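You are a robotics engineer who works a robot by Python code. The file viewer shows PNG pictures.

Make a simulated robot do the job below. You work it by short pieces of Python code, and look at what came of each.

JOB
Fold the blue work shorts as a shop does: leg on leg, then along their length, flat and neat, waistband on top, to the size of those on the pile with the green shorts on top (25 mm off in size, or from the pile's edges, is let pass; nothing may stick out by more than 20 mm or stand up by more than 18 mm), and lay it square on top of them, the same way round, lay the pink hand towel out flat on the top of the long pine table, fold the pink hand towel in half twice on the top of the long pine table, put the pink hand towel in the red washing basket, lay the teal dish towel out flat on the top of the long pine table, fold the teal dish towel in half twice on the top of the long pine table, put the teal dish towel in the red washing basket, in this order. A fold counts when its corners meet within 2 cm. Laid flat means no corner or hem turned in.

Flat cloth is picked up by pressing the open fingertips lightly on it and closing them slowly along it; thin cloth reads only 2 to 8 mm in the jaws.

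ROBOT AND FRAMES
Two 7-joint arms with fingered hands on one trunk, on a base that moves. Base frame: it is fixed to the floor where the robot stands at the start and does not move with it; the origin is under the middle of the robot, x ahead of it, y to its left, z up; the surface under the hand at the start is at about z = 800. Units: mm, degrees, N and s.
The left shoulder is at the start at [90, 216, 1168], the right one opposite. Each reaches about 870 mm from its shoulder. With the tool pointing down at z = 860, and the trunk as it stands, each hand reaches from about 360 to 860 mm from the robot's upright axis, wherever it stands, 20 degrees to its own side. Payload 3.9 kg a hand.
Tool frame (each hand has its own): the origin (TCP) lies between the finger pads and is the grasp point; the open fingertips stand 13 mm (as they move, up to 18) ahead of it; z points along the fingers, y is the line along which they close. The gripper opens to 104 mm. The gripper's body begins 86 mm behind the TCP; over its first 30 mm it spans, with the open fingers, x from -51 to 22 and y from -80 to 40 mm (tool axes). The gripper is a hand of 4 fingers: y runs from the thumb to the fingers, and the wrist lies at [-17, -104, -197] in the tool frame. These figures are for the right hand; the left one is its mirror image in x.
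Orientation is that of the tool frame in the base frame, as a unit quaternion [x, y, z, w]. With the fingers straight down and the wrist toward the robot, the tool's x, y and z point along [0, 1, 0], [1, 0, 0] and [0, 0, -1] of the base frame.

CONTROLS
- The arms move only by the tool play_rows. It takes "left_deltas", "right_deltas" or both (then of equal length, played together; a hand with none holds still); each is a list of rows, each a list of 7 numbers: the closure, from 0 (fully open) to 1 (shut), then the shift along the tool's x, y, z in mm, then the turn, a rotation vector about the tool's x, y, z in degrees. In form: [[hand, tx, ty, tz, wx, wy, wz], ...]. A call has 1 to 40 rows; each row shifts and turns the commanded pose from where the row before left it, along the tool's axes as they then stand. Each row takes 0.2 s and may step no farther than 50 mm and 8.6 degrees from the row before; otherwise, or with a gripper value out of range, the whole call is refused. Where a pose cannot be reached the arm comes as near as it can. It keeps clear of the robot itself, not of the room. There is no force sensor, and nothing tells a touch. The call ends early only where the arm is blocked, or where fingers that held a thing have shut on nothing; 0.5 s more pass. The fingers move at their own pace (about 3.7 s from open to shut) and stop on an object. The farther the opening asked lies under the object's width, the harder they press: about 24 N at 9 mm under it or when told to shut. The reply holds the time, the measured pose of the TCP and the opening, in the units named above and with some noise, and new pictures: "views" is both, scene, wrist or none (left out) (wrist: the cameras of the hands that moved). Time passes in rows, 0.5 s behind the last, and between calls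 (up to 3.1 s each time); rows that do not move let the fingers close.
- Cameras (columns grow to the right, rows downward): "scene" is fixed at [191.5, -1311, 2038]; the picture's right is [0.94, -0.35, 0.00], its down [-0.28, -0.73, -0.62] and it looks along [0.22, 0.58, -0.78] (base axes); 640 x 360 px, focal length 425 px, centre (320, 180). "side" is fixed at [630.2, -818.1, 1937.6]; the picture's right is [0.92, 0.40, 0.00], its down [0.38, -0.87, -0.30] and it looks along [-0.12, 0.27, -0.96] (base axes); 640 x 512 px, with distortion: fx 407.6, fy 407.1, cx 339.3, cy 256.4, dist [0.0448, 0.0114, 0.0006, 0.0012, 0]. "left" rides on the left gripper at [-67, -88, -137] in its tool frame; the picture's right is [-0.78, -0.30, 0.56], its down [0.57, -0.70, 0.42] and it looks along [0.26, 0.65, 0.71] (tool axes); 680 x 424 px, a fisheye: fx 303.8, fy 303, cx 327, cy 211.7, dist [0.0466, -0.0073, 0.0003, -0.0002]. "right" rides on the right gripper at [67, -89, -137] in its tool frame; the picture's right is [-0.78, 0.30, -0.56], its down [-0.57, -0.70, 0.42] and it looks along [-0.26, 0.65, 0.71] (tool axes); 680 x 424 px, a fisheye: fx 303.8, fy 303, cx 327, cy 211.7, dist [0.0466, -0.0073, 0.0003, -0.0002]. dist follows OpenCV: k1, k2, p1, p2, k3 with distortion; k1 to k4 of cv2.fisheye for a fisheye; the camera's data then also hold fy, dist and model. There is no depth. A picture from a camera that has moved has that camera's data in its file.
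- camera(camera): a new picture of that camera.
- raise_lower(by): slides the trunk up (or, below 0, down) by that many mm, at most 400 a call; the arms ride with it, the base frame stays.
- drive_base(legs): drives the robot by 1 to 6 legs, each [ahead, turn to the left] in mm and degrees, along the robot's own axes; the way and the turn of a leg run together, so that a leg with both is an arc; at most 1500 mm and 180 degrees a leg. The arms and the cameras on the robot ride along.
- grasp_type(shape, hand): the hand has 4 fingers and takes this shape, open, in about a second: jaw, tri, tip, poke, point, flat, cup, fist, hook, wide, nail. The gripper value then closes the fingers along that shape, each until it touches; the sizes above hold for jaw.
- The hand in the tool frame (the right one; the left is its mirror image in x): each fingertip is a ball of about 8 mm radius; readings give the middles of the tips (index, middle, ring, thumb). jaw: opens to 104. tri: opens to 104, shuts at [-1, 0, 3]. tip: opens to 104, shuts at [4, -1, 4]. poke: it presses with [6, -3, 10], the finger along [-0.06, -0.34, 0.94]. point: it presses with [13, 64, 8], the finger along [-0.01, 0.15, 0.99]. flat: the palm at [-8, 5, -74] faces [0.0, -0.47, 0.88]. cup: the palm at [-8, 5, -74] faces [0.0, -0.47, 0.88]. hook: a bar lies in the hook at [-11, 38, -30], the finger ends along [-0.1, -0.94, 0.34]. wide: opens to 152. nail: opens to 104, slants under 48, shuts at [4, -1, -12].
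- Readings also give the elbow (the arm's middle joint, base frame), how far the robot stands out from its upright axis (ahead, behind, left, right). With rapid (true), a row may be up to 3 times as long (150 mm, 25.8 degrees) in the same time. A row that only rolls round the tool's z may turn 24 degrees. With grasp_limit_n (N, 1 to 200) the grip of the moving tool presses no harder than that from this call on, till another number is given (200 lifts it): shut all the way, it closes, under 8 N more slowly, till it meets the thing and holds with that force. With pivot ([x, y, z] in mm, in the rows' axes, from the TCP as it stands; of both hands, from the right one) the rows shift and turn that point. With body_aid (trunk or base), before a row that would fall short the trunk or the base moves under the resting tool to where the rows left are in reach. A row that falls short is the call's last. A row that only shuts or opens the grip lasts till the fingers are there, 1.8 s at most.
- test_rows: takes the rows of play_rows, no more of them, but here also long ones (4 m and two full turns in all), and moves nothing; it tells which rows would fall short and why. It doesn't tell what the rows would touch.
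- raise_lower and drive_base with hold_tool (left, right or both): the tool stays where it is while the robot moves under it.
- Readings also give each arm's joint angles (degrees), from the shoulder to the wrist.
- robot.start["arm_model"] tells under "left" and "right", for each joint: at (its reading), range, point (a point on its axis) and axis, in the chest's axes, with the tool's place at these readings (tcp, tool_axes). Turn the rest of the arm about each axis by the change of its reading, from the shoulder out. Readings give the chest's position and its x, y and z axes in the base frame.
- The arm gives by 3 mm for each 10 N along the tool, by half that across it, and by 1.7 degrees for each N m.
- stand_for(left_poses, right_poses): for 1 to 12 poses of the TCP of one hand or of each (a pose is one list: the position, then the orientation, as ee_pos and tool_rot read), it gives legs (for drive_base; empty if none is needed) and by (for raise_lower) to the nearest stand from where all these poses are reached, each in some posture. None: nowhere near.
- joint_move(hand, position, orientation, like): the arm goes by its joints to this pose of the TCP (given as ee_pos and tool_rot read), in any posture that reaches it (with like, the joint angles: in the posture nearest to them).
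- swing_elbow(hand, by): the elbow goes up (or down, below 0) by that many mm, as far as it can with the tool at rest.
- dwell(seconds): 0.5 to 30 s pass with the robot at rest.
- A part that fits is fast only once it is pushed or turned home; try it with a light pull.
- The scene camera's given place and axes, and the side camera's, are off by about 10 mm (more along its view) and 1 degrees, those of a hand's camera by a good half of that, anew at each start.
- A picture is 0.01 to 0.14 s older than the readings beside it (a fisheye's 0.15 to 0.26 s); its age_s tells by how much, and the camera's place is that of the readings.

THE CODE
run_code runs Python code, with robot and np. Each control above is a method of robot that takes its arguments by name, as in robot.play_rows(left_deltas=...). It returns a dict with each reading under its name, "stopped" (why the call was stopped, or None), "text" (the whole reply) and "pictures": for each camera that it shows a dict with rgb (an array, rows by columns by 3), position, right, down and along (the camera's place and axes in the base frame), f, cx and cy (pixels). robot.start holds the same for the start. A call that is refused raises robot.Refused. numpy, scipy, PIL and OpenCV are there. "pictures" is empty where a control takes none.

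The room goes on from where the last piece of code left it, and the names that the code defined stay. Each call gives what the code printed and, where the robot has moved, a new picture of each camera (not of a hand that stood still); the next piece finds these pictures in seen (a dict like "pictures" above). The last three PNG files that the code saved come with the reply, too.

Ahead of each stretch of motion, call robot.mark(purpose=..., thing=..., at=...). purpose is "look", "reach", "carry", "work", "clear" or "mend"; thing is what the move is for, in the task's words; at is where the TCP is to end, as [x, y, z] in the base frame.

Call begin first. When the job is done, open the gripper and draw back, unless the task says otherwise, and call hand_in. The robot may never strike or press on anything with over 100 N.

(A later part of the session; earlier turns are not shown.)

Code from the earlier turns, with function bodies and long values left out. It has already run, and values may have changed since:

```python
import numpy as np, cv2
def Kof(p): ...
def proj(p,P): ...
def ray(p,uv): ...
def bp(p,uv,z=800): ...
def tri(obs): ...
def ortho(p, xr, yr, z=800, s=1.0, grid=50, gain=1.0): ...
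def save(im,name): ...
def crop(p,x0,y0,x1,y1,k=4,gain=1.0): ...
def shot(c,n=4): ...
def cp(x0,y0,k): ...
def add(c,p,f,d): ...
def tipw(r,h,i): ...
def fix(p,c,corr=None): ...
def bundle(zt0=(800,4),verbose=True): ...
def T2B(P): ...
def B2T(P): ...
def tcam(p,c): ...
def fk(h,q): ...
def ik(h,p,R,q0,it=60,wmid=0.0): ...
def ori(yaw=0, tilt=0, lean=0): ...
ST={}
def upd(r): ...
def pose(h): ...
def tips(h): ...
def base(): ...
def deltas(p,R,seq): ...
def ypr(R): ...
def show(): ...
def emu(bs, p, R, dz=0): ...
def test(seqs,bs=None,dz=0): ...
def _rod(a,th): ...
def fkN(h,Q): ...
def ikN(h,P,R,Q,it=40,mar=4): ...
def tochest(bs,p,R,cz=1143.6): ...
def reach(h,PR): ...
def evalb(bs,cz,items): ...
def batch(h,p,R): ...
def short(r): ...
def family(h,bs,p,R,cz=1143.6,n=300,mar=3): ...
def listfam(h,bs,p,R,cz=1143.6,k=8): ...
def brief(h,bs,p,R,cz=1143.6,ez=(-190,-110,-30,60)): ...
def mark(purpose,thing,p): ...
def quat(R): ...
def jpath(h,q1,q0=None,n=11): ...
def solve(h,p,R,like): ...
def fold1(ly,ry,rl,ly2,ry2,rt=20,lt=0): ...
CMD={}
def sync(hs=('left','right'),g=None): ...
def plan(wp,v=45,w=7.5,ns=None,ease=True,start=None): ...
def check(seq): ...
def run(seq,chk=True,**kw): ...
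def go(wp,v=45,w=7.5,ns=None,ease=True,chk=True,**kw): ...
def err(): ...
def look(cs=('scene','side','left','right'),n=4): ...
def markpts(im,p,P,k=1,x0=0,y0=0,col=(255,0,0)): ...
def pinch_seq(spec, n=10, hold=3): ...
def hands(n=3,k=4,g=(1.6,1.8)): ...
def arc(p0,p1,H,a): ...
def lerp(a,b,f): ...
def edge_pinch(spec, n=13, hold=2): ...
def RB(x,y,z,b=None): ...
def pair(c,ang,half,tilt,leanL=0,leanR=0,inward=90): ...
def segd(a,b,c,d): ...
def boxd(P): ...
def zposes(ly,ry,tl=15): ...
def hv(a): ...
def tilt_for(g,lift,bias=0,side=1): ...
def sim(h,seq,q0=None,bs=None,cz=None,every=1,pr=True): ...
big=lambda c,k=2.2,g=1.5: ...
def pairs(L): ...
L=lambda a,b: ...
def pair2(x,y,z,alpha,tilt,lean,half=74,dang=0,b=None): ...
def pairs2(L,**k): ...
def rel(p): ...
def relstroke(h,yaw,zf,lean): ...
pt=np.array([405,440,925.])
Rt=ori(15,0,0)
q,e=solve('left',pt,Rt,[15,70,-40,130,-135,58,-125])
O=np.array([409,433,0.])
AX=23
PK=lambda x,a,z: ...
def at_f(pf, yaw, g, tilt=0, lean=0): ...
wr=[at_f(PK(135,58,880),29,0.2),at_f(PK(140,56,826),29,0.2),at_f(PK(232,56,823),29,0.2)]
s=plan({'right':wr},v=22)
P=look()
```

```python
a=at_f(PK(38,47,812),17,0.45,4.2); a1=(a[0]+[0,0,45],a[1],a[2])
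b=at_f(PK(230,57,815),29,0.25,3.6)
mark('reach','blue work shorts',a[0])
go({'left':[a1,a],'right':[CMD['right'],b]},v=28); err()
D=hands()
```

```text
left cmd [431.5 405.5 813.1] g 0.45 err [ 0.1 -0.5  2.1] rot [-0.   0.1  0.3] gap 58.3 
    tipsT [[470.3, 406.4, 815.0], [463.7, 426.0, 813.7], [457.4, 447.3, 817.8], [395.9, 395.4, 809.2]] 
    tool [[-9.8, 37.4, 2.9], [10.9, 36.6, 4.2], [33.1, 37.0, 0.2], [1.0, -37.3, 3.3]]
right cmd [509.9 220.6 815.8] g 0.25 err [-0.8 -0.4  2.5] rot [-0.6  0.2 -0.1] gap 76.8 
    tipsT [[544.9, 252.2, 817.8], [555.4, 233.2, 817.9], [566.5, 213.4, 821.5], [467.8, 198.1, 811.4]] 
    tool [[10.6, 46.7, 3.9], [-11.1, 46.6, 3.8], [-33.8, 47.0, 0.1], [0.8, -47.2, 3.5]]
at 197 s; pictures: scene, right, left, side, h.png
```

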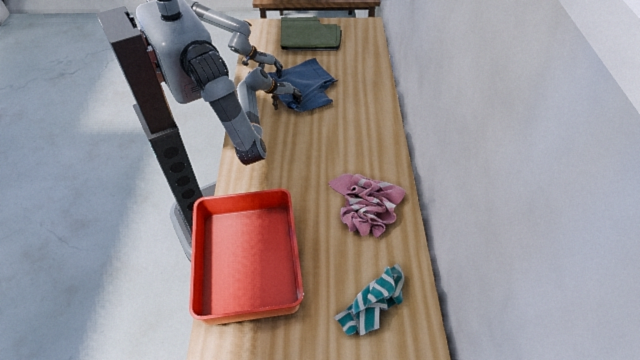

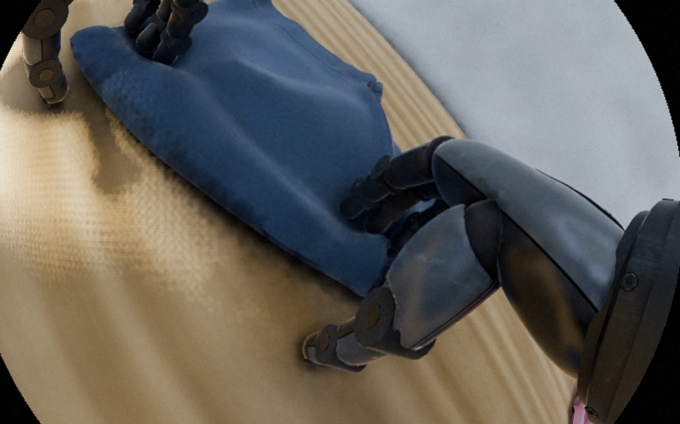

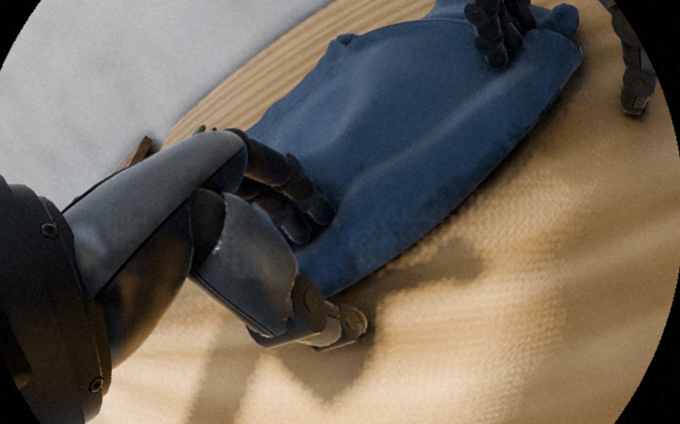

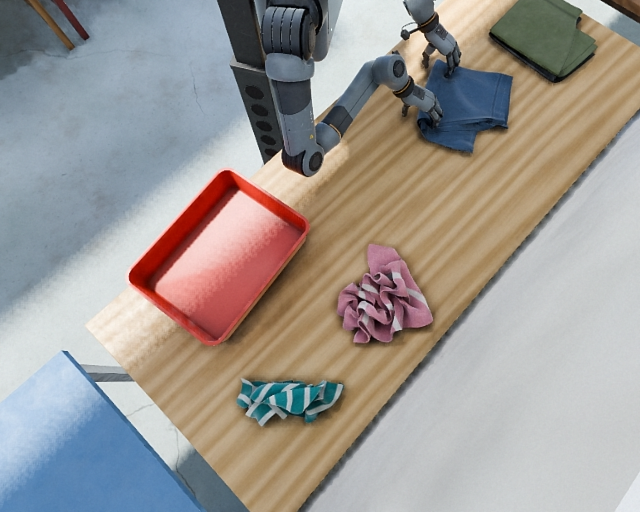

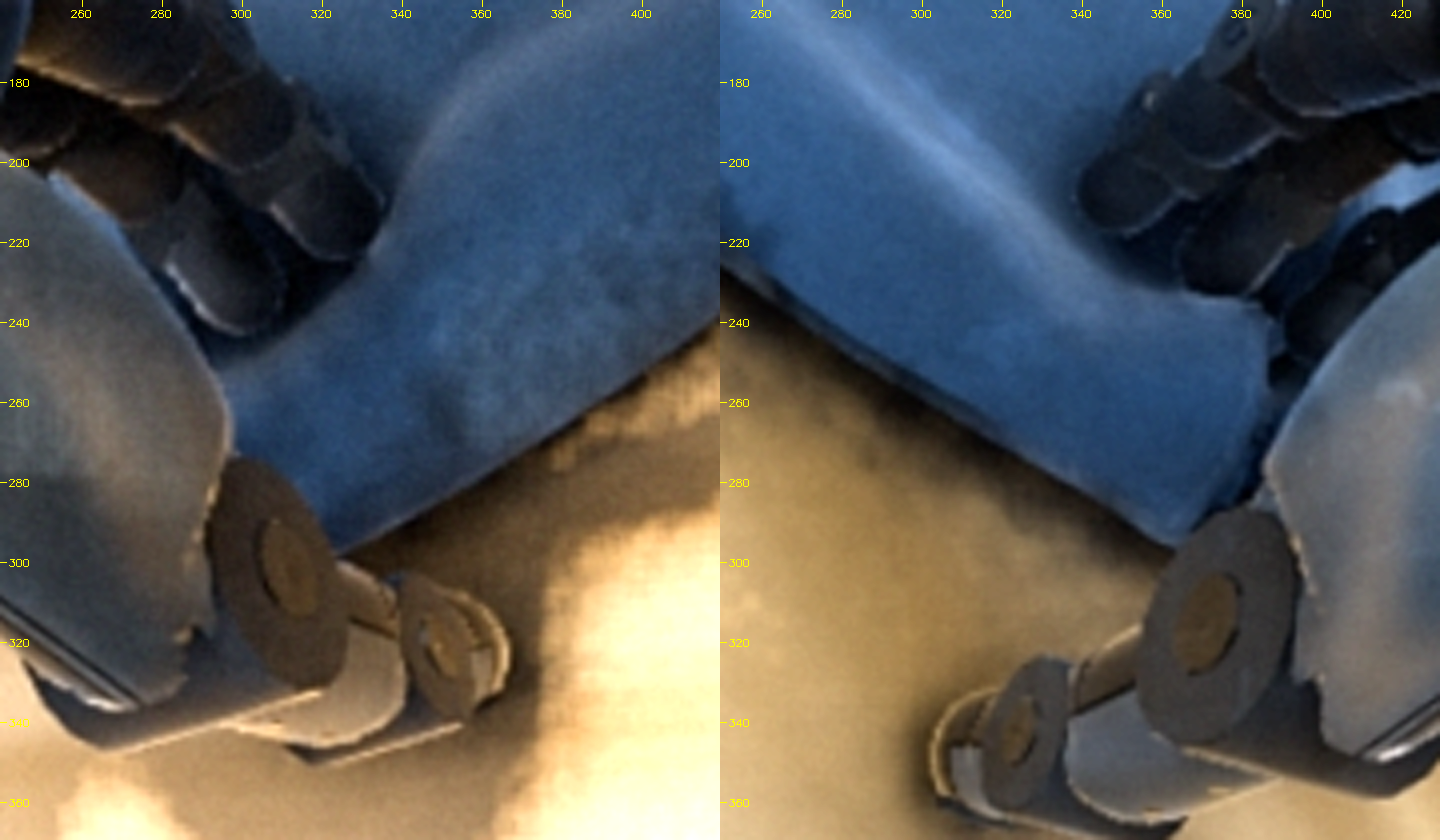

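```python
def close_seq(pf,zt,yaw0,yaw1,g0,n,rise=3,hold=3,ymin=12,lean=0):
    out=[]
    for i in range(1,n+1):
        f=i/n; g=g0+(1-g0)*f; y=max(60-51*g,ymin); p=np.array(pf,float); p[2]+=rise*np.clip((g-0.75)/0.25,0,1)
        t=np.degrees(np.arcsin((p[2]-zt+0.5+2.0*np.clip((g-0.7)/0.15,0,1))/(2*y)))
        R=ori(lerp(yaw0,yaw1,min(1,2.5*f)),t,lean)
        out.append((p-R@[0,y,3.8],R,g))
    return out+[out[-1]]*hold
sl=close_seq(PK(38,47,812.5),807.3,17,19,0.45,15,rise=2); sr=close_seq(PK(230,57,815.5),809.6,29,22,0.25,15,rise=2)
print([ypr(x[1]).round(1).tolist() for x in (sl[7],sl[-1],sr[7],sr[-1])])
run({'left':sl,'right':sr},grasp_limit_n=20); err()
D=hands()
```

```text
[[19.0, 8.2, 0.0], [19.0, 23.8, 0.0], [22.0, 6.8, 0.0], [22.0, 25.7, 0.0]]
NOT RUN {'left hand would fall short': 'row 13 (row 13: joint 5, 7 at its end (1 is at the shoulder); short by 3.0 mm and 4.0 degrees; another posture of the arm reaches the last pose; with body_aid the robot looks for a place from which the rows are in reach)'}
left cmd [431.5 405.5 813.1] g 0.45 err [ 0.1 -0.5  2.1] rot [-0.   0.1  0.3] gap 58.3 
    tipsT [[470.3, 406.4, 815.0], [463.7, 426.0, 813.7], [457.4, 447.3, 817.8], [395.9, 395.4, 809.2]] 
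    tool [[-9.8, 37.4, 2.9], [10.9, 36.6, 4.2], [33.1, 37.0, 0.2], [1.0, -37.3, 3.3]]
right cmd [509.9 220.6 815.8] g 0.25 err [-0.8 -0.4  2.5] rot [-0.6  0.2 -0.1] gap 76.8 
    tipsT [[544.9, 252.2, 817.8], [555.4, 233.2, 817.9], [566.5, 213.4, 821.5], [467.8, 198.1, 811.4]] 
    tool [[10.6, 46.7, 3.9], [-11.1, 46.6, 3.8], [-33.8, 47.0, 0.1], [0.8, -47.2, 3.5]]
at 197 s; pictures: scene, side, h.png
```

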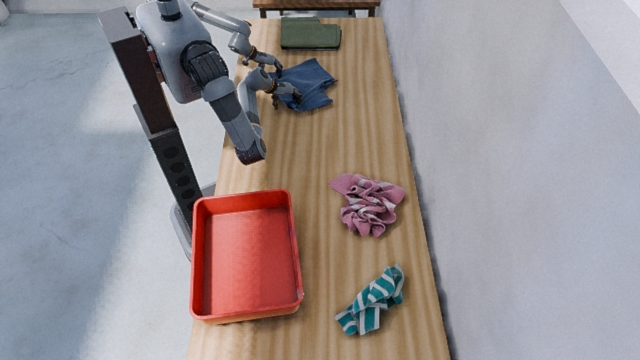

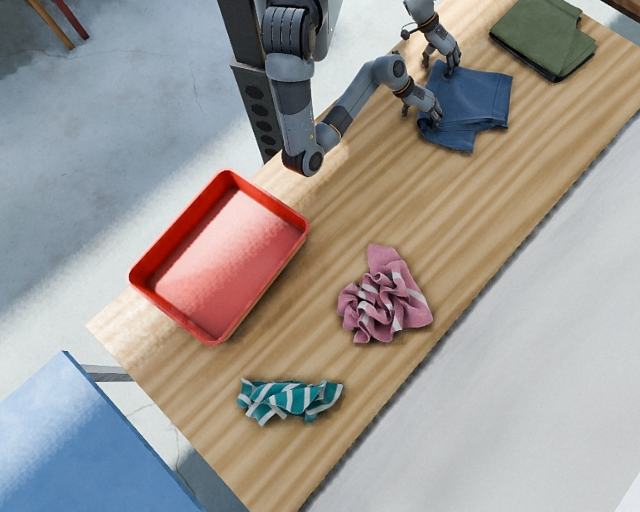

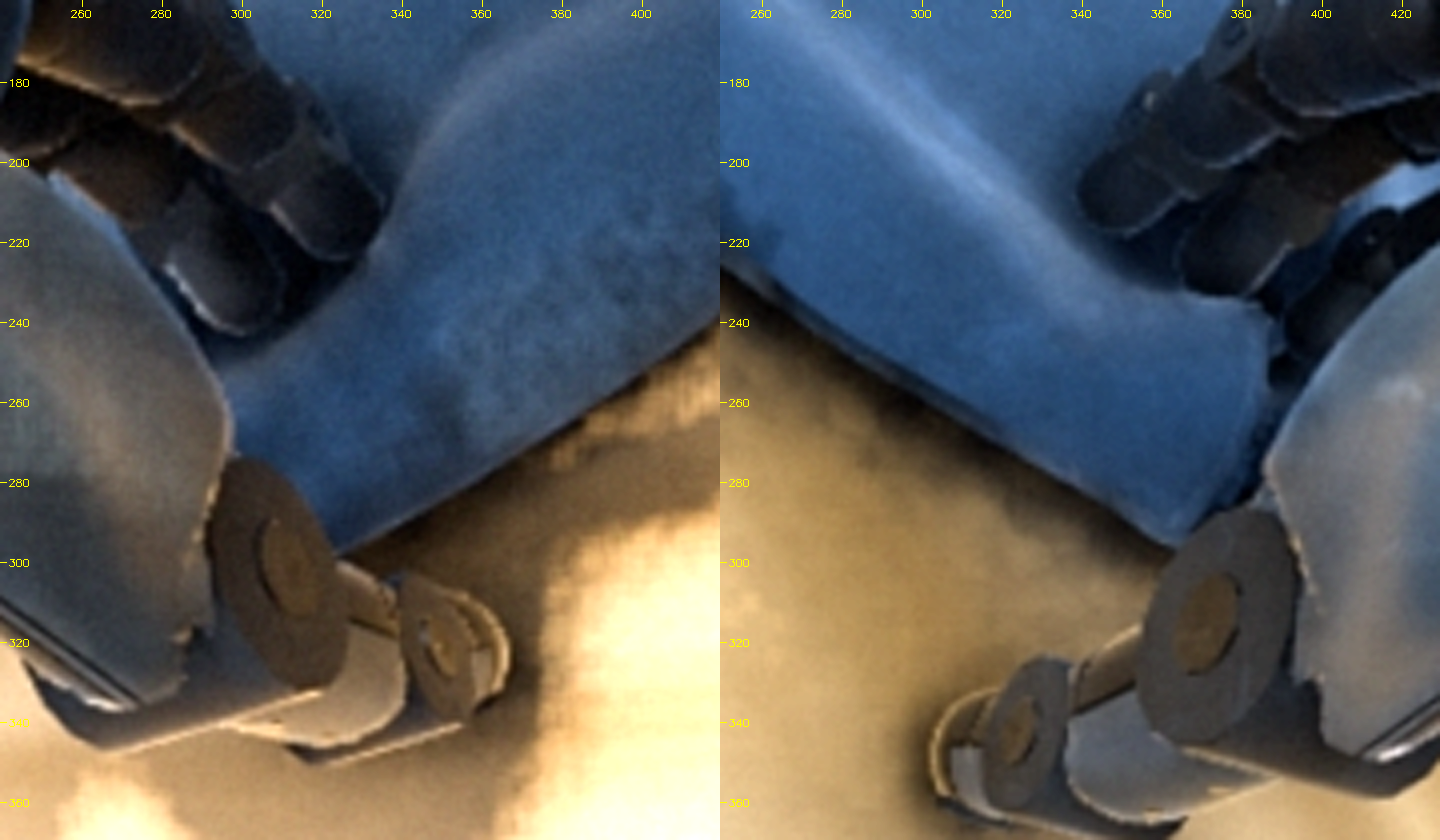

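```python
def close_seq(pf,zt,yaw0,yaw1,g0,n,rise=3,hold=3,ymin=12,lean=0,tmax=25):
    out=[]
    for i in range(1,n+1):
        f=i/n; g=g0+(1-g0)*f; y=max(60-51*g,ymin); p=np.array(pf,float); p[2]+=rise*np.clip((g-0.75)/0.25,0,1)
        t=min(tmax,np.degrees(np.arcsin((p[2]-zt+0.5+2.0*np.clip((g-0.7)/0.15,0,1))/(2*y))))
        R=ori(lerp(yaw0,yaw1,min(1,2.5*f)),t,lean)
        out.append((p-R@[0,y,3.8],R,g))
    return out+[out[-1]]*hold
sl=close_seq(PK(38,47,812.5),807.3,17,21,0.45,15,rise=0.5,tmax=15); sr=close_seq(PK(230,57,815.5),809.6,29,22,0.25,15,rise=1,tmax=20)
show(); sim('left',sl,every=4); print(check({'left':sl,'right':sr}))
up=plan({'left':[(PK(38,90,930),ori(21,8),1),(PK(38,130,1090),ori(21,8),1)],'right':[(PK(230,98,930),ori(24,8),1),(PK(230,135,1090),ori(24,8),1)]},start={'left':sl[-1],'right':sr[-1]},v=30)
o=sim('left',sl,pr=False); sim('left',up['left'],q0=o[-1][0],every=3)
print(check({'left':sl+up['left'],'right':sr+up['right']}))
```

```text
t 196.8 stopped None base [137.8  51.6  29.5] chest z 1234.3
left [431.6 405.  815.2] ypr [16.7  4.2  0.1] gap 58.3 q [13.0, 67.0, -43.0, 124.0, -158.0, 51.0, -126.0] elb [  24.  539. 1114.]
   tips [[-9.8, 37.4, 2.9], [10.9, 36.6, 4.2], [33.1, 37.0, 0.2], [1.0, -37.3, 3.3]]
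right [509.1 220.2 818.3] ypr [29.1  4.2  0.2] gap 76.8 q [6.0, 32.0, -64.0, 120.0, -20.0, -79.0, 72.0] elb [ 410. -196.  977.]
   tips [[10.6, 46.7, 3.9], [-11.1, 46.6, 3.8], [-33.8, 47.0, 0.1], [0.8, -47.2, 3.5]]
0 [433. 406. 813.] e 0.0 [12, 67, -43, 124, -159, 51, -125] el [  23.  536. 1111.] wr [ 314.  385. 1001.] box 212.0
4 [441. 407. 813.] e 4.3 [0, 56, -29, 123, -160, 54, -137] el [  -2.  495. 1061.] wr [ 320.  384. 1000.] box 215.0
8 [448. 409. 813.] e 21.8 [-18, 26, -9, 121, -160, 51, -168] el [-32. 353. 980.] wr [312. 390. 990.] box 217.0
12 [455. 412. 813.] e 69.2 [-24, 15, -4, 120, -160, 44, -168] el [-32. 289. 969.] wr [300. 387. 975.] box 214.0
16 [455. 412. 814.] e 69.0 [-24, 15, -4, 120, -160, 45, -168] el [-31. 290. 969.] wr [300. 387. 975.] box 214.0
17 [455. 412. 814.] e 69.0 [-24, 15, -4, 120, -160, 45, -168] el [-31. 290. 969.] wr [300. 387. 975.] box 214.0
None
0 [460. 414. 822.] e 60.8 [-22, 16, -4, 120, -160, 47, -168] el [-26. 302. 967.] wr [307. 390. 986.] box 216.0
3 [494. 428. 893.] e 0.0 [15, 62, -32, 124, -154, 59, -130] el [  45.  535. 1099.] wr [ 359.  394. 1068.] box 240.0
6 [520. 439. 974.] e 0.0 [26, 63, -27, 123, -140, 68, -136] el [  80.  551. 1123.] wr [ 391.  407. 1154.] box 273.0
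9 [ 539.  447. 1058.] e 0.0 [36, 62, -23, 120, -131, 77, -139] el [ 113.  561. 1148.] wr [ 411.  416. 1238.] box 292.0
11 [ 544.  449. 1090.] e 0.0 [40, 62, -21, 118, -128, 80, -141] el [ 125.  564. 1159.] wr [ 415.  418. 1270.] box 297.0
None
at 197 s; pictures: scene, side
```

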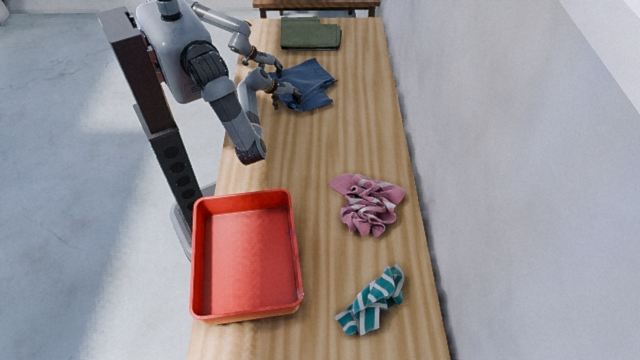

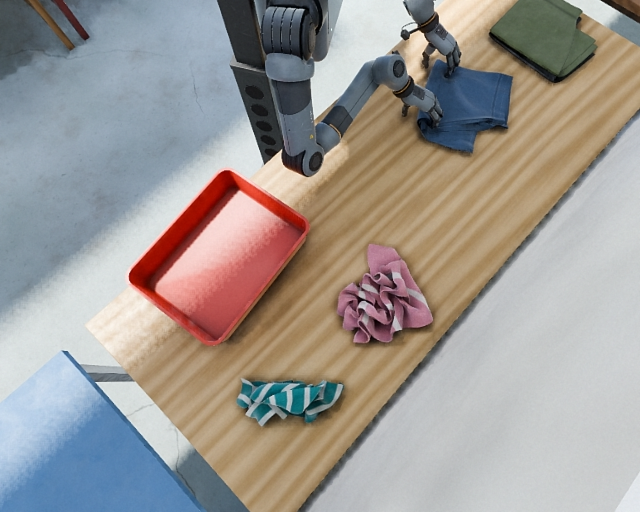

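```python
for ln in (-8,-4,0,4,8):
  for yw in (13,19,25):
    q,e=solve('left',sl[-1][0],ori(yw,15,ln),ST['left_joint angles']); print(ln,yw,q.round().astype(int).tolist(),round(e,1))
```

```text
-8 13 [1, 64, -34, 119, -160, 31, -131] 0.0
-8 19 [-12, 48, -20, 119, -160, 37, -146] 0.0
-8 25 [-22, 25, -8, 119, -160, 41, -168] 3.6
-4 13 [-5, 57, -27, 120, -160, 35, -142] 0.0
-4 19 [-19, 32, -12, 120, -160, 41, -167] 0.0
-4 25 [-26, 10, -3, 120, -160, 44, -168] 66.5
0 13 [-12, 45, -19, 120, -160, 39, -159] 0.0
0 19 [-22, 22, -7, 120, -160, 43, -168] 46.3
0 25 [-21, 30, -9, 120, -160, 41, -168] 25.9
4 13 [-18, 32, -12, 120, -160, 42, -168] 28.4
4 19 [-24, 18, -5, 120, -160, 45, -168] 73.8
4 25 [-20, 33, -10, 120, -160, 42, -168] 35.1
8 13 [-22, 24, -7, 120, -160, 44, -168] 73.1
8 19 [-23, 20, -5, 120, -160, 45, -168] 77.9
8 25 [105, 22, -143, 120, -160, 69, -29] 5.2
at 197 s; pictures: none, as the robot has not moved
```

```python
def close_seq(pf,zt,yaw0,yaw1,g0,n,rise=3,hold=3,ymin=12,lean=0,tmax=25,lean0=None):
    out=[]; lean0=lean if lean0 is None else lean0
    for i in range(1,n+1):
        f=i/n; g=g0+(1-g0)*f; y=max(60-51*g,ymin); p=np.array(pf,float); p[2]+=rise*np.clip((g-0.75)/0.25,0,1)
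        t=min(tmax,np.degrees(np.arcsin((p[2]-zt+0.5+2.0*np.clip((g-0.7)/0.15,0,1))/(2*y))))
        R=ori(lerp(yaw0,yaw1,min(1,2.5*f)),t,lerp(lean0,lean,min(1,2*f)))
        out.append((p-R@[0,y,3.8],R,g))
    return out+[out[-1]]*hold
sl=close_seq(PK(38,47,812.8),807.3,17,15,0.45,15,rise=0.5,tmax=15,lean=-7,lean0=0)
sim('left',sl,every=5)
run({'left':sl,'right':sr},grasp_limit_n=20); err()
D=hands()
```

```text
0 [433. 406. 814.] e 0.0 [12, 68, -43, 124, -158, 49, -126] el [  21.  537. 1115.] wr [ 312.  391. 1000.] box 215.0
5 [442. 410. 814.] e 0.0 [12, 70, -43, 121, -154, 40, -126] el [  18.  540. 1123.] wr [311. 410. 994.] box 231.0
10 [451. 412. 813.] e 0.0 [-4, 59, -28, 120, -160, 34, -136] el [ -23.  495. 1074.] wr [296. 409. 974.] box 229.0
15 [455. 413. 814.] e 0.0 [-5, 58, -27, 119, -160, 34, -138] el [ -23.  491. 1068.] wr [299. 409. 973.] box 231.0
17 [455. 413. 814.] e 0.0 [-5, 58, -27, 119, -160, 34, -138] el [ -23.  491. 1068.] wr [299. 409. 973.] box 231.0
left cmd [454.9 413.2 813.9] g 1.00 err [-1.1 -1.2  1.4] rot [ 0.1 -0.2  0.1] gap 12.8 
    tipsT [[471.0, 408.8, 816.2], [465.6, 426.7, 815.4], [455.4, 442.9, 814.1], [450.3, 409.9, 815.5]] 
    tool [[-7.6, 15.2, 4.1], [11.0, 15.0, 2.4], [29.4, 9.7, 0.0], [-1.2, -3.9, -1.1]]
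right cmd [539.7 238.8 816. ] g 1.00 err [-1.7  0.7  2.9] rot [-0.1  0.5 -0.1] gap 6.1 
    tipsT [[543.5, 251.0, 818.6], [551.6, 233.9, 819.7], [555.5, 214.4, 819.9], [527.3, 234.0, 811.1]] 
    tool [[8.5, 8.7, 3.6], [-10.3, 10.1, 2.8], [-29.9, 6.7, 1.2], [-1.1, -13.9, 3.2]]
at 201 s; pictures: scene, right, left, side, h.png
```

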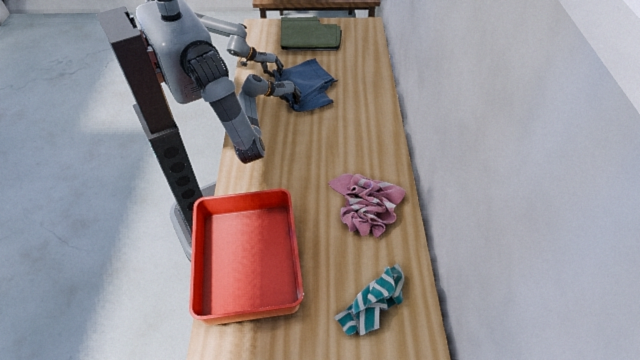

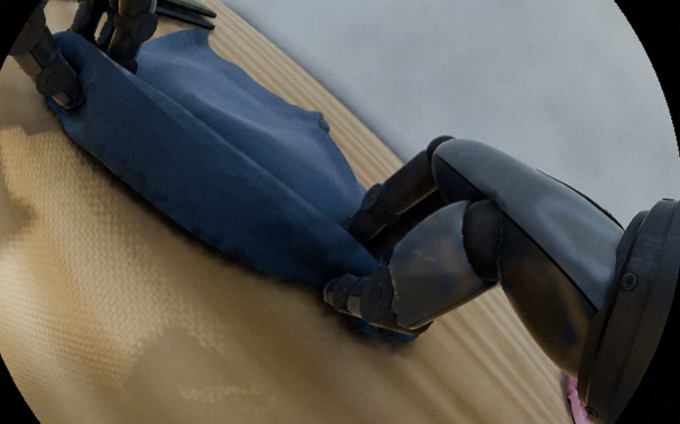

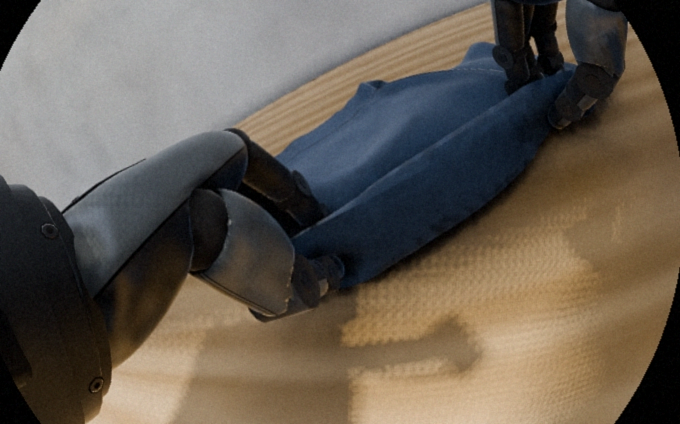

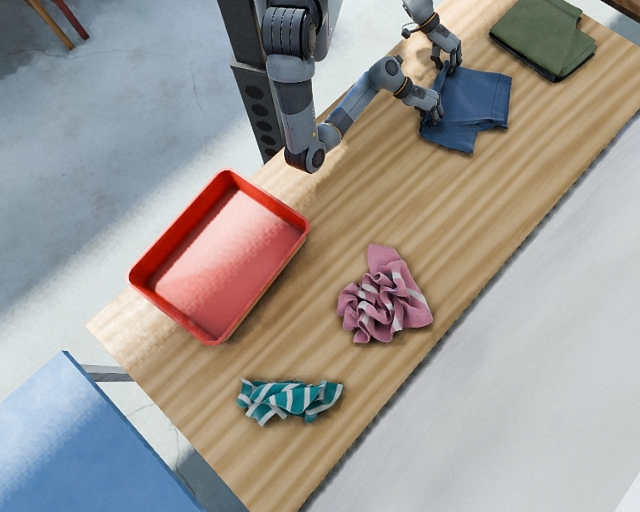

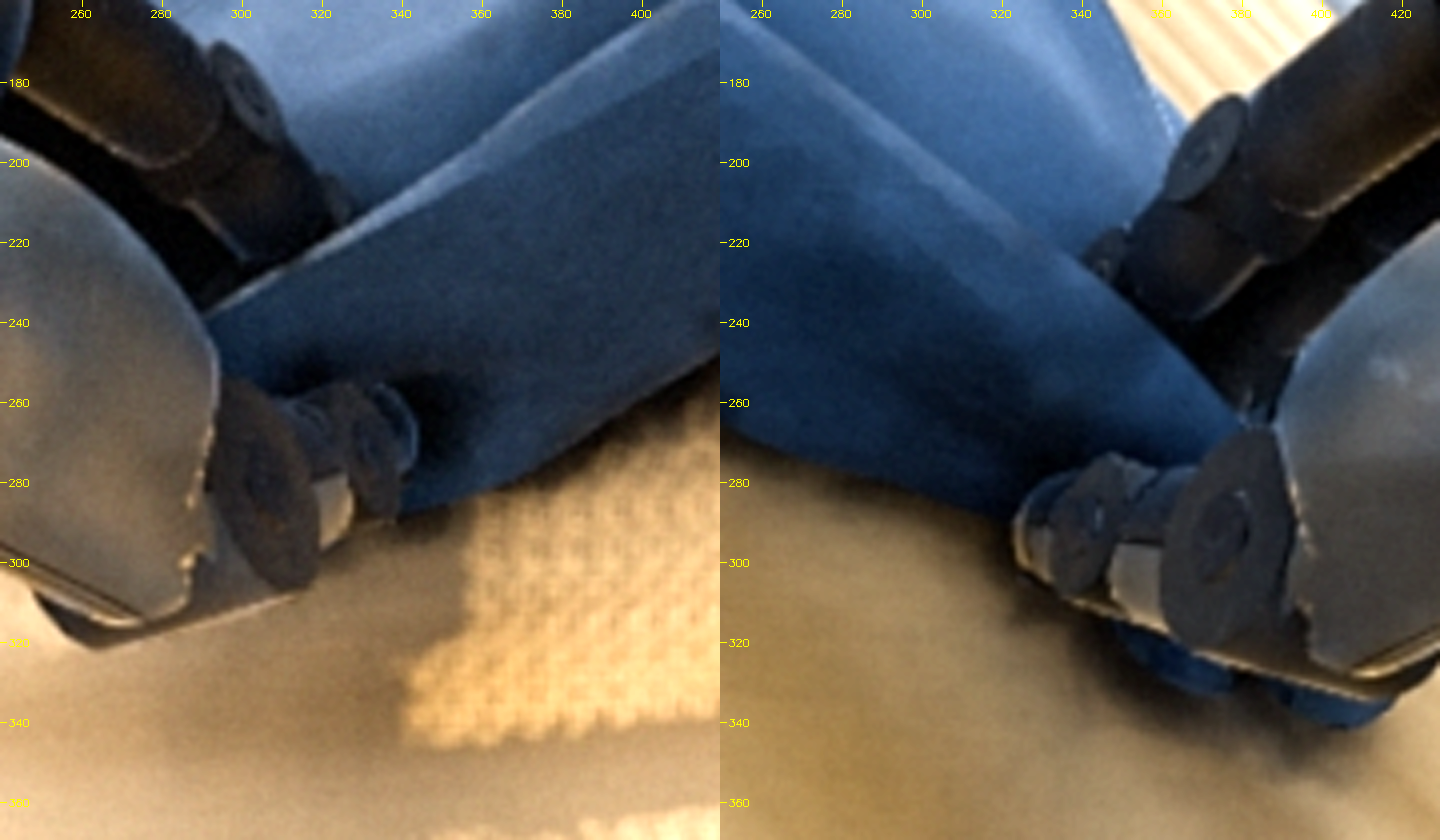

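```python
def fold2(c,ang,half,tilt,toe=6,lean=4):
    d=hv(ang+90); c=np.asarray(c,float)
    return (c+d*half,ori(ang-toe,tilt,-lean),1),(c-d*half,ori(ang+toe,tilt,lean),1)
def folds(L): 
    W=[fold2(*a) for a in L]; return {'left':[w[0] for w in W],'right':[w[1] for w in W]}
c0=(CMD['left'][0]+CMD['right'][0])/2; print(c0,np.linalg.norm(CMD['left'][0]-CMD['right'][0]))
wp=folds([(c0+hv(25)*35+[0,0,110],25.5,98,10,4),(c0+hv(25)*110+[0,0,285],25.5,98.5,4,4)])
s=plan(wp,v=28); print(check(s)); sim('left',s['left'],every=4);sim('right',s['right'],every=4)
mark('mend','blue work shorts',wp['right'][-1][0])
run(s); err()
```

```text
[497.3 326.  814.9] 193.86151743838505
None
0 [457. 414. 823.] e 0.0 [-2, 61, -29, 121, -160, 36, -134] el [ -16.  503. 1079.] wr [303. 409. 984.] box 229.0
4 [486. 429. 921.] e 0.0 [10, 63, -23, 127, -147, 58, -134] el [  25.  530. 1098.] wr [ 347.  406. 1094.] box 240.0
8 [ 522.  446. 1023.] e 0.0 [27, 62, -19, 121, -131, 72, -140] el [  84.  553. 1124.] wr [ 393.  427. 1204.] box 288.0
12 [ 555.  461. 1100.] e 0.0 [42, 59, -19, 111, -123, 83, -145] el [ 140.  560. 1151.] wr [ 434.  446. 1287.] box 330.0
0 [542. 240. 825.] e 0.0 [7, 29, -66, 111, -38, -77, 85] el [ 408. -183.  970.] wr [398. 161. 976.] box 171.0
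4 [570. 252. 921.] e 0.0 [14, 30, -54, 126, -12, -84, 66] el [ 447. -169.  984.] wr [ 463.  159. 1094.] box 206.0
8 [ 606.  268. 1022.] e 0.0 [28, 25, -42, 128, 5, -99, 58] el [ 495. -106. 1006.] wr [ 511.  180. 1204.] box 258.0
12 [ 639.  284. 1100.] e 0.0 [41, 21, -32, 121, 16, -108, 53] el [ 531.  -51. 1045.] wr [ 551.  199. 1287.] box 303.0
left cmd [ 554.6  461.4 1099.9] g 1.00 err [ 0.7 -0.7  0.2] rot [0.3 0.  0.3] gap 11.0 
    tipsT [[572.5, 459.0, 1097.5], [564.2, 475.7, 1096.2], [552.6, 491.4, 1098.8], [552.3, 458.4, 1099.1]] 
    tool [[-7.6, 15.2, 4.1], [11.0, 13.5, 4.0], [29.6, 8.7, -0.2], [-1.0, -3.7, 0.8]]
right cmd [ 639.4  283.6 1099.9] g 1.00 err [-1.1 -0.1  0.6] rot [0.2 0.2 0. ] gap 4.1 
    tipsT [[642.9, 294.7, 1097.7], [651.3, 278.3, 1097.4], [657.5, 260.6, 1097.6], [627.1, 278.1, 1097.1]] 
    tool [[7.2, 9.3, 4.0], [-11.1, 8.6, 2.9], [-29.6, 5.4, 1.1], [0.5, -12.6, 2.6]]
at 205 s; pictures: scene, right, left, side
```

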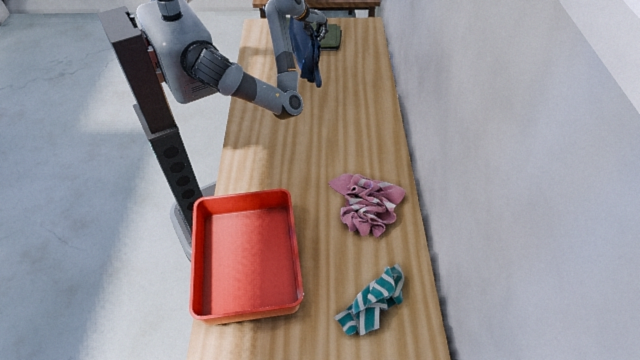

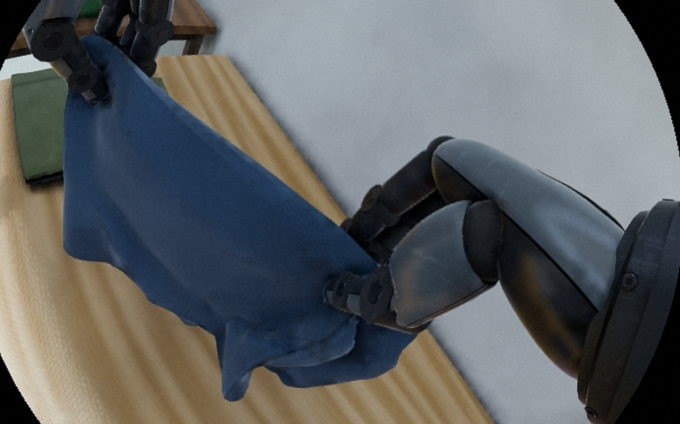

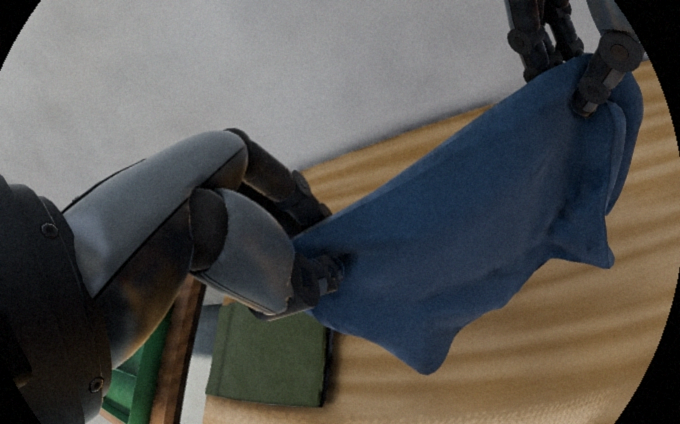

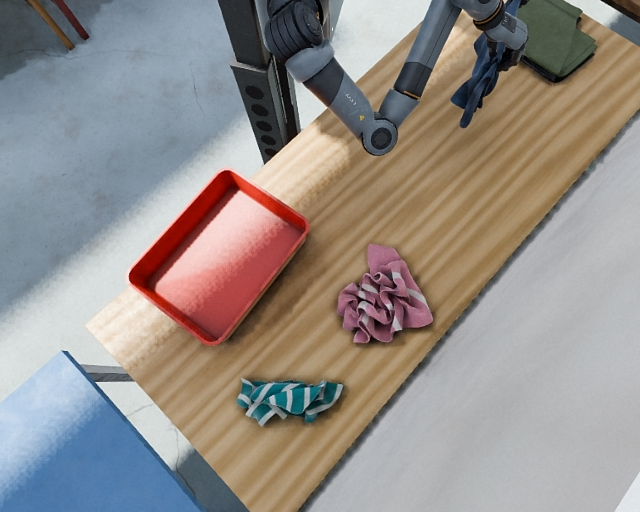

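```python
P=look()
save(np.vstack([big('left',1.7,1.9),big('right',1.7,1.9)]),'b.png')
save(np.hstack([crop(P['side'],400,0,580,200,4,1.6),cv2.resize(crop(P['scene'],260,0,370,125,6,1.7),(704,800))]),'a.png')
```

```text
at 210 s; pictures: b.png, a.png
```

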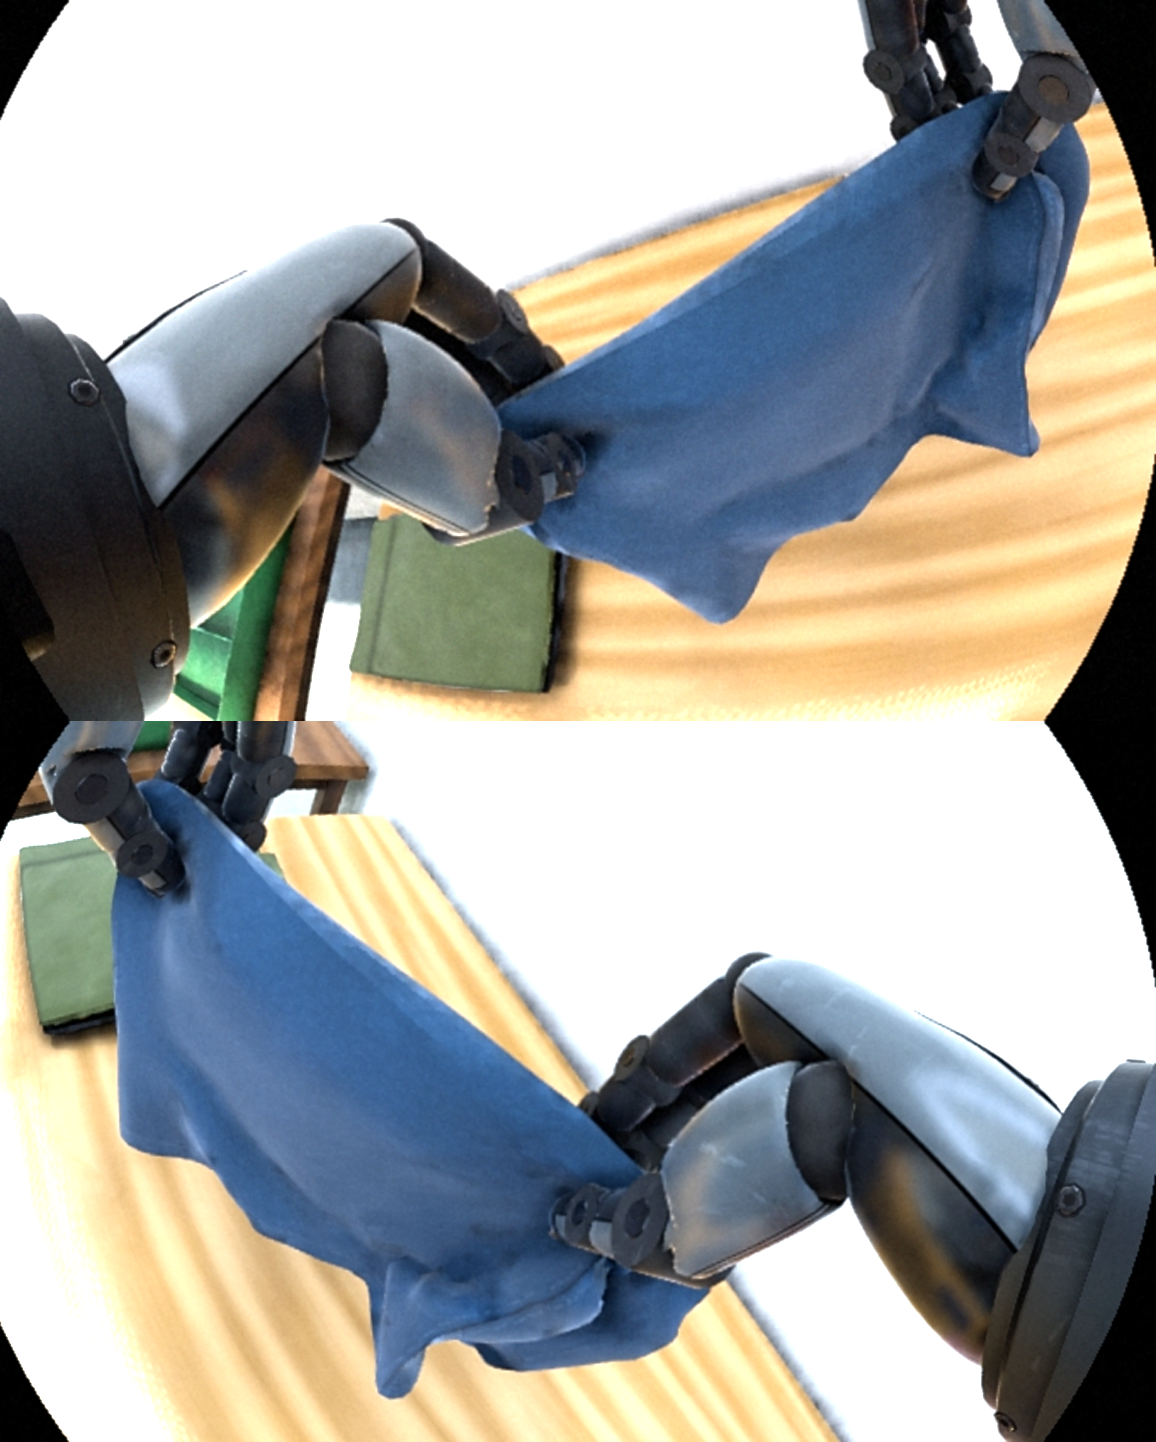

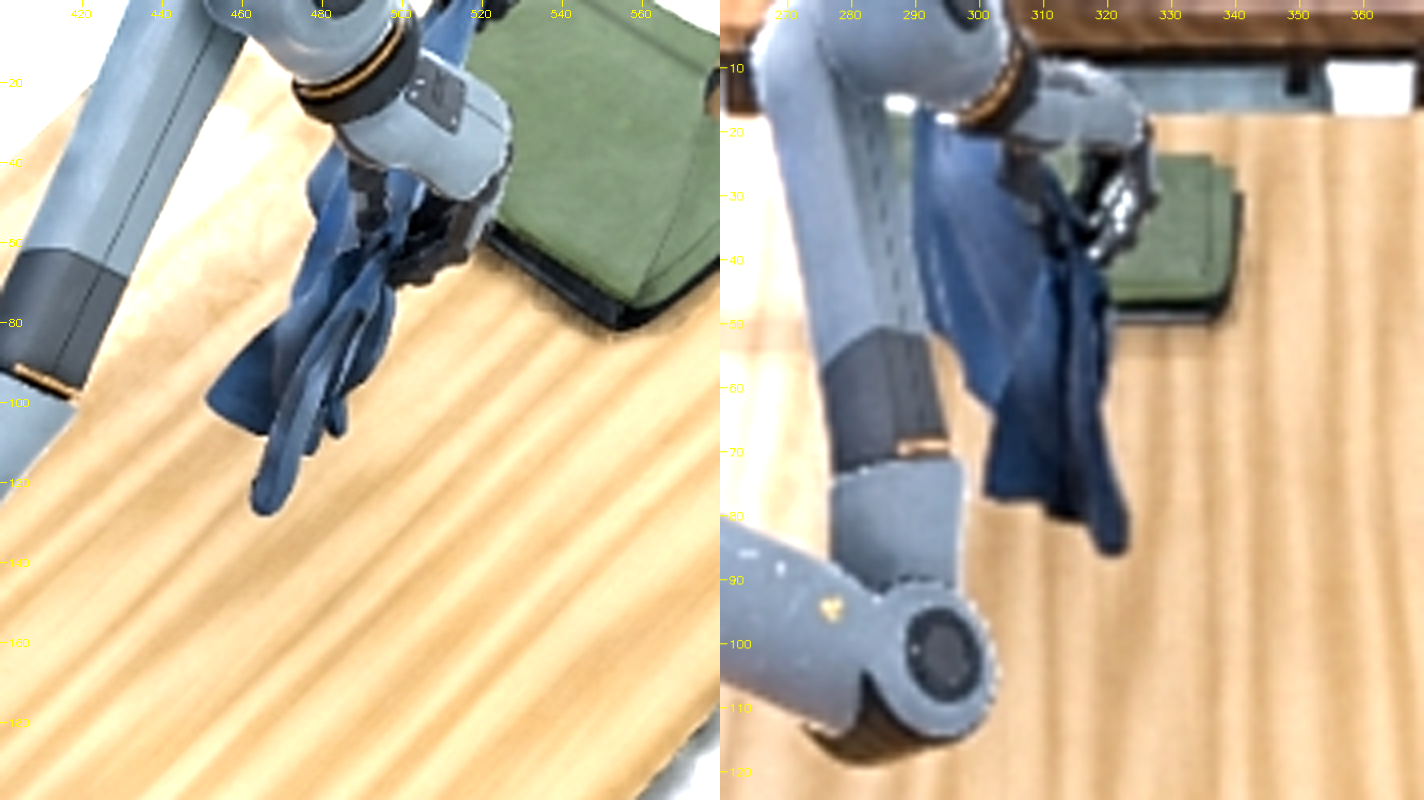

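```python
Lf=lambda a,b:(a/1.7,b/1.7); Rf=lambda a,b:(a/1.7,(b-721)/1.7)
def relh(q):
    B=pose('right')[0]; A_=pose('left')[0]; e=(B-A_)/np.linalg.norm(B-A_); n=np.array([-e[1],e[0],0]); d=q-A_; return np.round([d@e+38,d@n,d[2]])
for nm,obs in [('E outer corner',[(P['side'],(451.5,99)),(P['scene'],(301.3,77))]),
 ('E outer corner hand',[(P['left'],Lf(1034,452)),(P['right'],Rf(393,1394))]),
 ('E outer corner 4',[(P['side'],(451.5,99)),(P['scene'],(301.3,77)),(P['left'],Lf(1034,452)),(P['right'],Rf(393,1394))]),
 ('R outer corner',[(P['side'],(465,128)),(P['scene'],(321,86))]),
 ('E inner corner',[(P['left'],Lf(724,622)),(P['right'],Rf(128,1146))]),
 ('E hem mid',[(P['left'],Lf(852,520)),(P['right'],Rf(258,1230))]),
 ('E hem valley',[(P['side'],(466,108)),(P['scene'],(310,78))]),
 ('waist c1',[(P['side'],(484,108)),(P['scene'],(316,81))]),
 ('R fold end',[(P['side'],(489,77)),(P['scene'],(319,48))]),
 ]:
    q,e=tri(obs); print(nm,q.round(),relh(q),np.round(e,1))
```

```text
E outer corner [579. 250. 934.] [ 238.  -68. -166.] [0.5 0.5]
E outer corner hand [586. 239. 889.] [ 251.  -67. -211.] [1.9 1.9]
E outer corner 4 [577. 251. 931.] [ 237.  -70. -169.] [1.5 2.5 6.4 5.3]
R outer corner [661. 219. 909.] [ 301.   -6. -191.] [1. 1.]
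E inner corner [515. 454. 904.] [  26.  -39. -196.] [1.3 1.3]
E hem mid [568. 369. 904.] [ 126.  -28. -196.] [1.9 1.9]
E hem valley [617. 285. 898.] [ 223.  -18. -202.] [2.8 2.8]
waist c1 [640. 406. 790.] [ 123.   54. -310.] [2.6 2.6]
R fold end [ 651.  252. 1073.] [267.  -2. -27.] [3.3 3.3]
at 210 s; pictures: none, as the robot has not moved
```

```python
L=[(PK(134,50,1035),25,98.5,-8,4),(PK(134,75,990),25,98.5,-10,4),(PK(134,175,895),25,98.5,-14,4),(PK(134,258,824),25,98.5,-18,4)]
wp=folds(L); s=plan(wp,v=24); print(check(s)); sim('left',s['left'],every=3);sim('right',s['right'],every=3)
```

```text
None
0 [ 542.  456. 1097.] e 0.0 [42, 63, -21, 113, -120, 81, -142] el [ 128.  566. 1165.] wr [ 424.  441. 1286.] box 320.0
3 [ 479.  425. 1066.] e 0.0 [34, 68, -18, 123, -115, 83, -139] el [  88.  567. 1165.] wr [ 381.  420. 1267.] box 274.0
6 [ 471.  421. 1018.] e 0.0 [31, 66, -23, 121, -117, 83, -140] el [  87.  562. 1149.] wr [ 392.  424. 1226.] box 284.0
9 [511. 438. 962.] e 0.0 [34, 59, -30, 109, -122, 79, -145] el [ 118.  552. 1124.] wr [ 439.  444. 1173.] box 333.0
12 [559. 458. 915.] e 0.0 [38, 50, -35, 93, -125, 75, -152] el [ 159.  538. 1105.] wr [ 494.  467. 1129.] box 390.0
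15 [607. 478. 870.] e 0.0 [44, 41, -38, 74, -127, 70, -160] el [ 208.  516. 1096.] wr [ 550.  491. 1085.] box 449.0
18 [651. 497. 829.] e 0.0 [55, 33, -49, 49, -118, 61, -168] el [ 268.  491. 1116.] wr [ 603.  513. 1046.] box 504.0
19 [657. 500. 824.] e 0.0 [62, 34, -66, 44, -103, 55, -168] el [ 283.  493. 1141.] wr [ 610.  516. 1041.] box 512.0
0 [ 627.  278. 1097.] e 0.0 [40, 21, -33, 123, 16, -110, 54] el [ 530.  -55. 1043.] wr [ 541.  195. 1286.] box 292.0
3 [ 563.  247. 1066.] e 0.0 [41, 35, -43, 136, 31, -111, 73] el [ 557. -110. 1071.] wr [ 496.  174. 1267.] box 242.0
6 [ 555.  242. 1018.] e 0.0 [37, 36, -45, 134, 32, -107, 73] el [ 545. -125. 1057.] wr [ 506.  179. 1226.] box 253.0
9 [594. 259. 962.] e 0.0 [36, 36, -47, 123, 31, -97, 69] el [ 541. -129. 1053.] wr [ 553.  200. 1173.] box 305.0
12 [642. 280. 915.] e 0.0 [38, 34, -49, 108, 33, -88, 63] el [ 544. -113. 1055.] wr [ 608.  224. 1129.] box 364.0
15 [690. 300. 870.] e 0.0 [42, 30, -50, 91, 36, -79, 57] el [ 548.  -82. 1060.] wr [ 663.  248. 1085.] box 424.0
18 [735. 319. 829.] e 0.0 [49, 23, -52, 70, 40, -71, 50] el [ 549.  -37. 1071.] wr [ 715.  271. 1046.] box 481.0
19 [740. 321. 824.] e 0.0 [50, 22, -52, 67, 41, -70, 48] el [ 549.  -29. 1074.] wr [ 722.  274. 1041.] box 489.0
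at 210 s; pictures: scene, side
```

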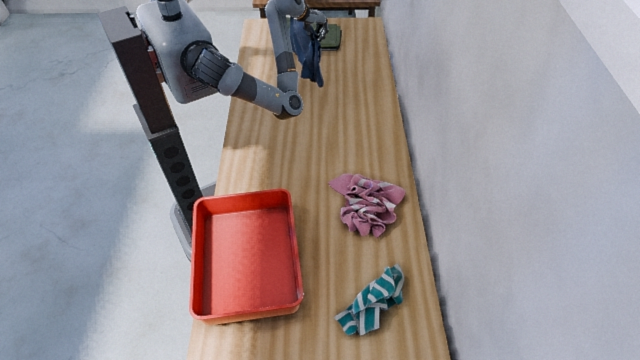

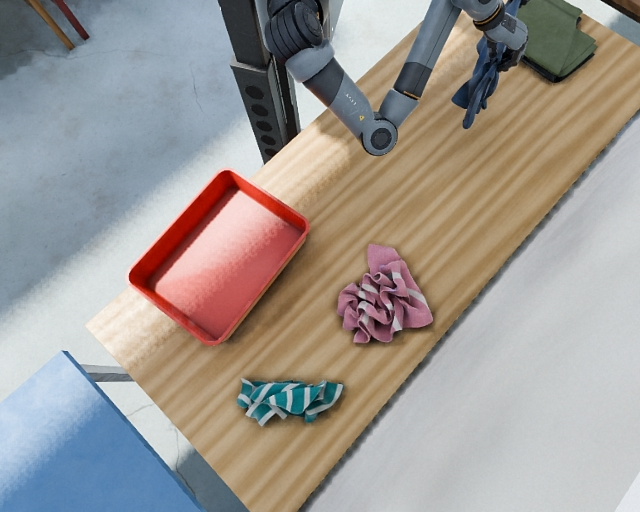

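```python
L=[(PK(134,40,1035),25,98.5,-8,3,3),(PK(134,62,990),25,98.5,-10,2,2),(PK(134,160,895),25,98.5,-12,1,1),(PK(134,240,824),25,98.5,-15,0,0)]
wp=folds(L); s=plan(wp,v=24); print(check(s)); sim('left',s['left'],every=6)
mark('mend','blue work shorts',wp['right'][-1][0])
run(s); err(); show()
P=look()
save(np.hstack([ortho(P['side'],(350,800),(100,600),810,1.9,50,1.5),ortho(P['scene'],(350,800),(100,600),810,1.9,50,1.5)]),'a.png')
save(np.vstack([big('left',1.7,1.7),big('right',1.7,1.6)]),'b.png')
```

```text
None
0 [ 542.  456. 1098.] e 0.0 [42, 63, -21, 113, -120, 81, -142] el [ 128.  566. 1166.] wr [ 424.  441. 1287.] box 319.0
6 [ 459.  416. 1024.] e 0.0 [31, 68, -22, 124, -117, 84, -137] el [  82.  564. 1155.] wr [ 380.  412. 1233.] box 268.0
12 [543. 451. 918.] e 0.0 [37, 52, -36, 100, -130, 77, -145] el [ 147.  541. 1108.] wr [ 476.  445. 1131.] box 362.0
18 [635. 490. 829.] e 0.0 [47, 34, -41, 62, -134, 66, -158] el [ 241.  494. 1091.] wr [ 582.  484. 1046.] box 471.0
19 [641. 493. 824.] e 0.0 [48, 32, -41, 59, -134, 65, -159] el [ 248.  490. 1092.] wr [ 588.  487. 1041.] box 478.0
left cmd [640.7 492.7 824. ] g 1.00 err [ 0.2 -1.6  0.5] rot [ 0.3 -0.1  0.1] gap 10.7 
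    tipsT [[655.5, 489.3, 816.2], [647.1, 506.1, 817.1], [636.0, 521.5, 822.3], [636.2, 488.2, 826.4]] 
    tool [[-7.8, 14.3, 4.7], [11.0, 13.5, 4.0], [29.6, 8.7, -0.2], [-0.7, -5.7, -0.4]]
right cmd [723.9 314.2 824. ] g 1.00 err [-1.1  0.9  1.7] rot [ 0.1 -0.1 -0.2] gap 4.1 
    tipsT [[725.4, 323.9, 820.3], [735.5, 308.4, 820.5], [739.9, 290.4, 823.3], [711.0, 310.0, 826.5]] 
    tool [[6.9, 7.3, 3.6], [-11.4, 9.7, 2.8], [-29.6, 5.4, 1.1], [0.5, -12.6, 2.6]]
t 214.6 stopped None base [137.8  51.6  29.5] chest z 1233.3
left [640.8 491.1 824.5] ypr [ 24.9 -15.3  -0.1] gap 10.7 q [49.0, 33.0, -42.0, 58.0, -132.0, 65.0, -158.0] elb [ 250.  492. 1094.]
   tips [[-7.8, 14.3, 4.7], [11.0, 13.5, 4.0], [29.6, 8.7, -0.2], [-0.7, -5.7, -0.4]]
right [722.8 315.  825.7] ypr [ 25.2 -15.1  -0.1] gap 4.1 q [46.0, 22.0, -53.0, 74.0, 31.0, -75.0, 56.0] elb [ 540.  -39. 1058.]
   tips [[6.9, 7.3, 3.6], [-11.4, 9.7, 2.8], [-29.6, 5.4, 1.1], [0.5, -12.6, 2.6]]
at 215 s; pictures: scene, right, left, side, a.png, b.png
```

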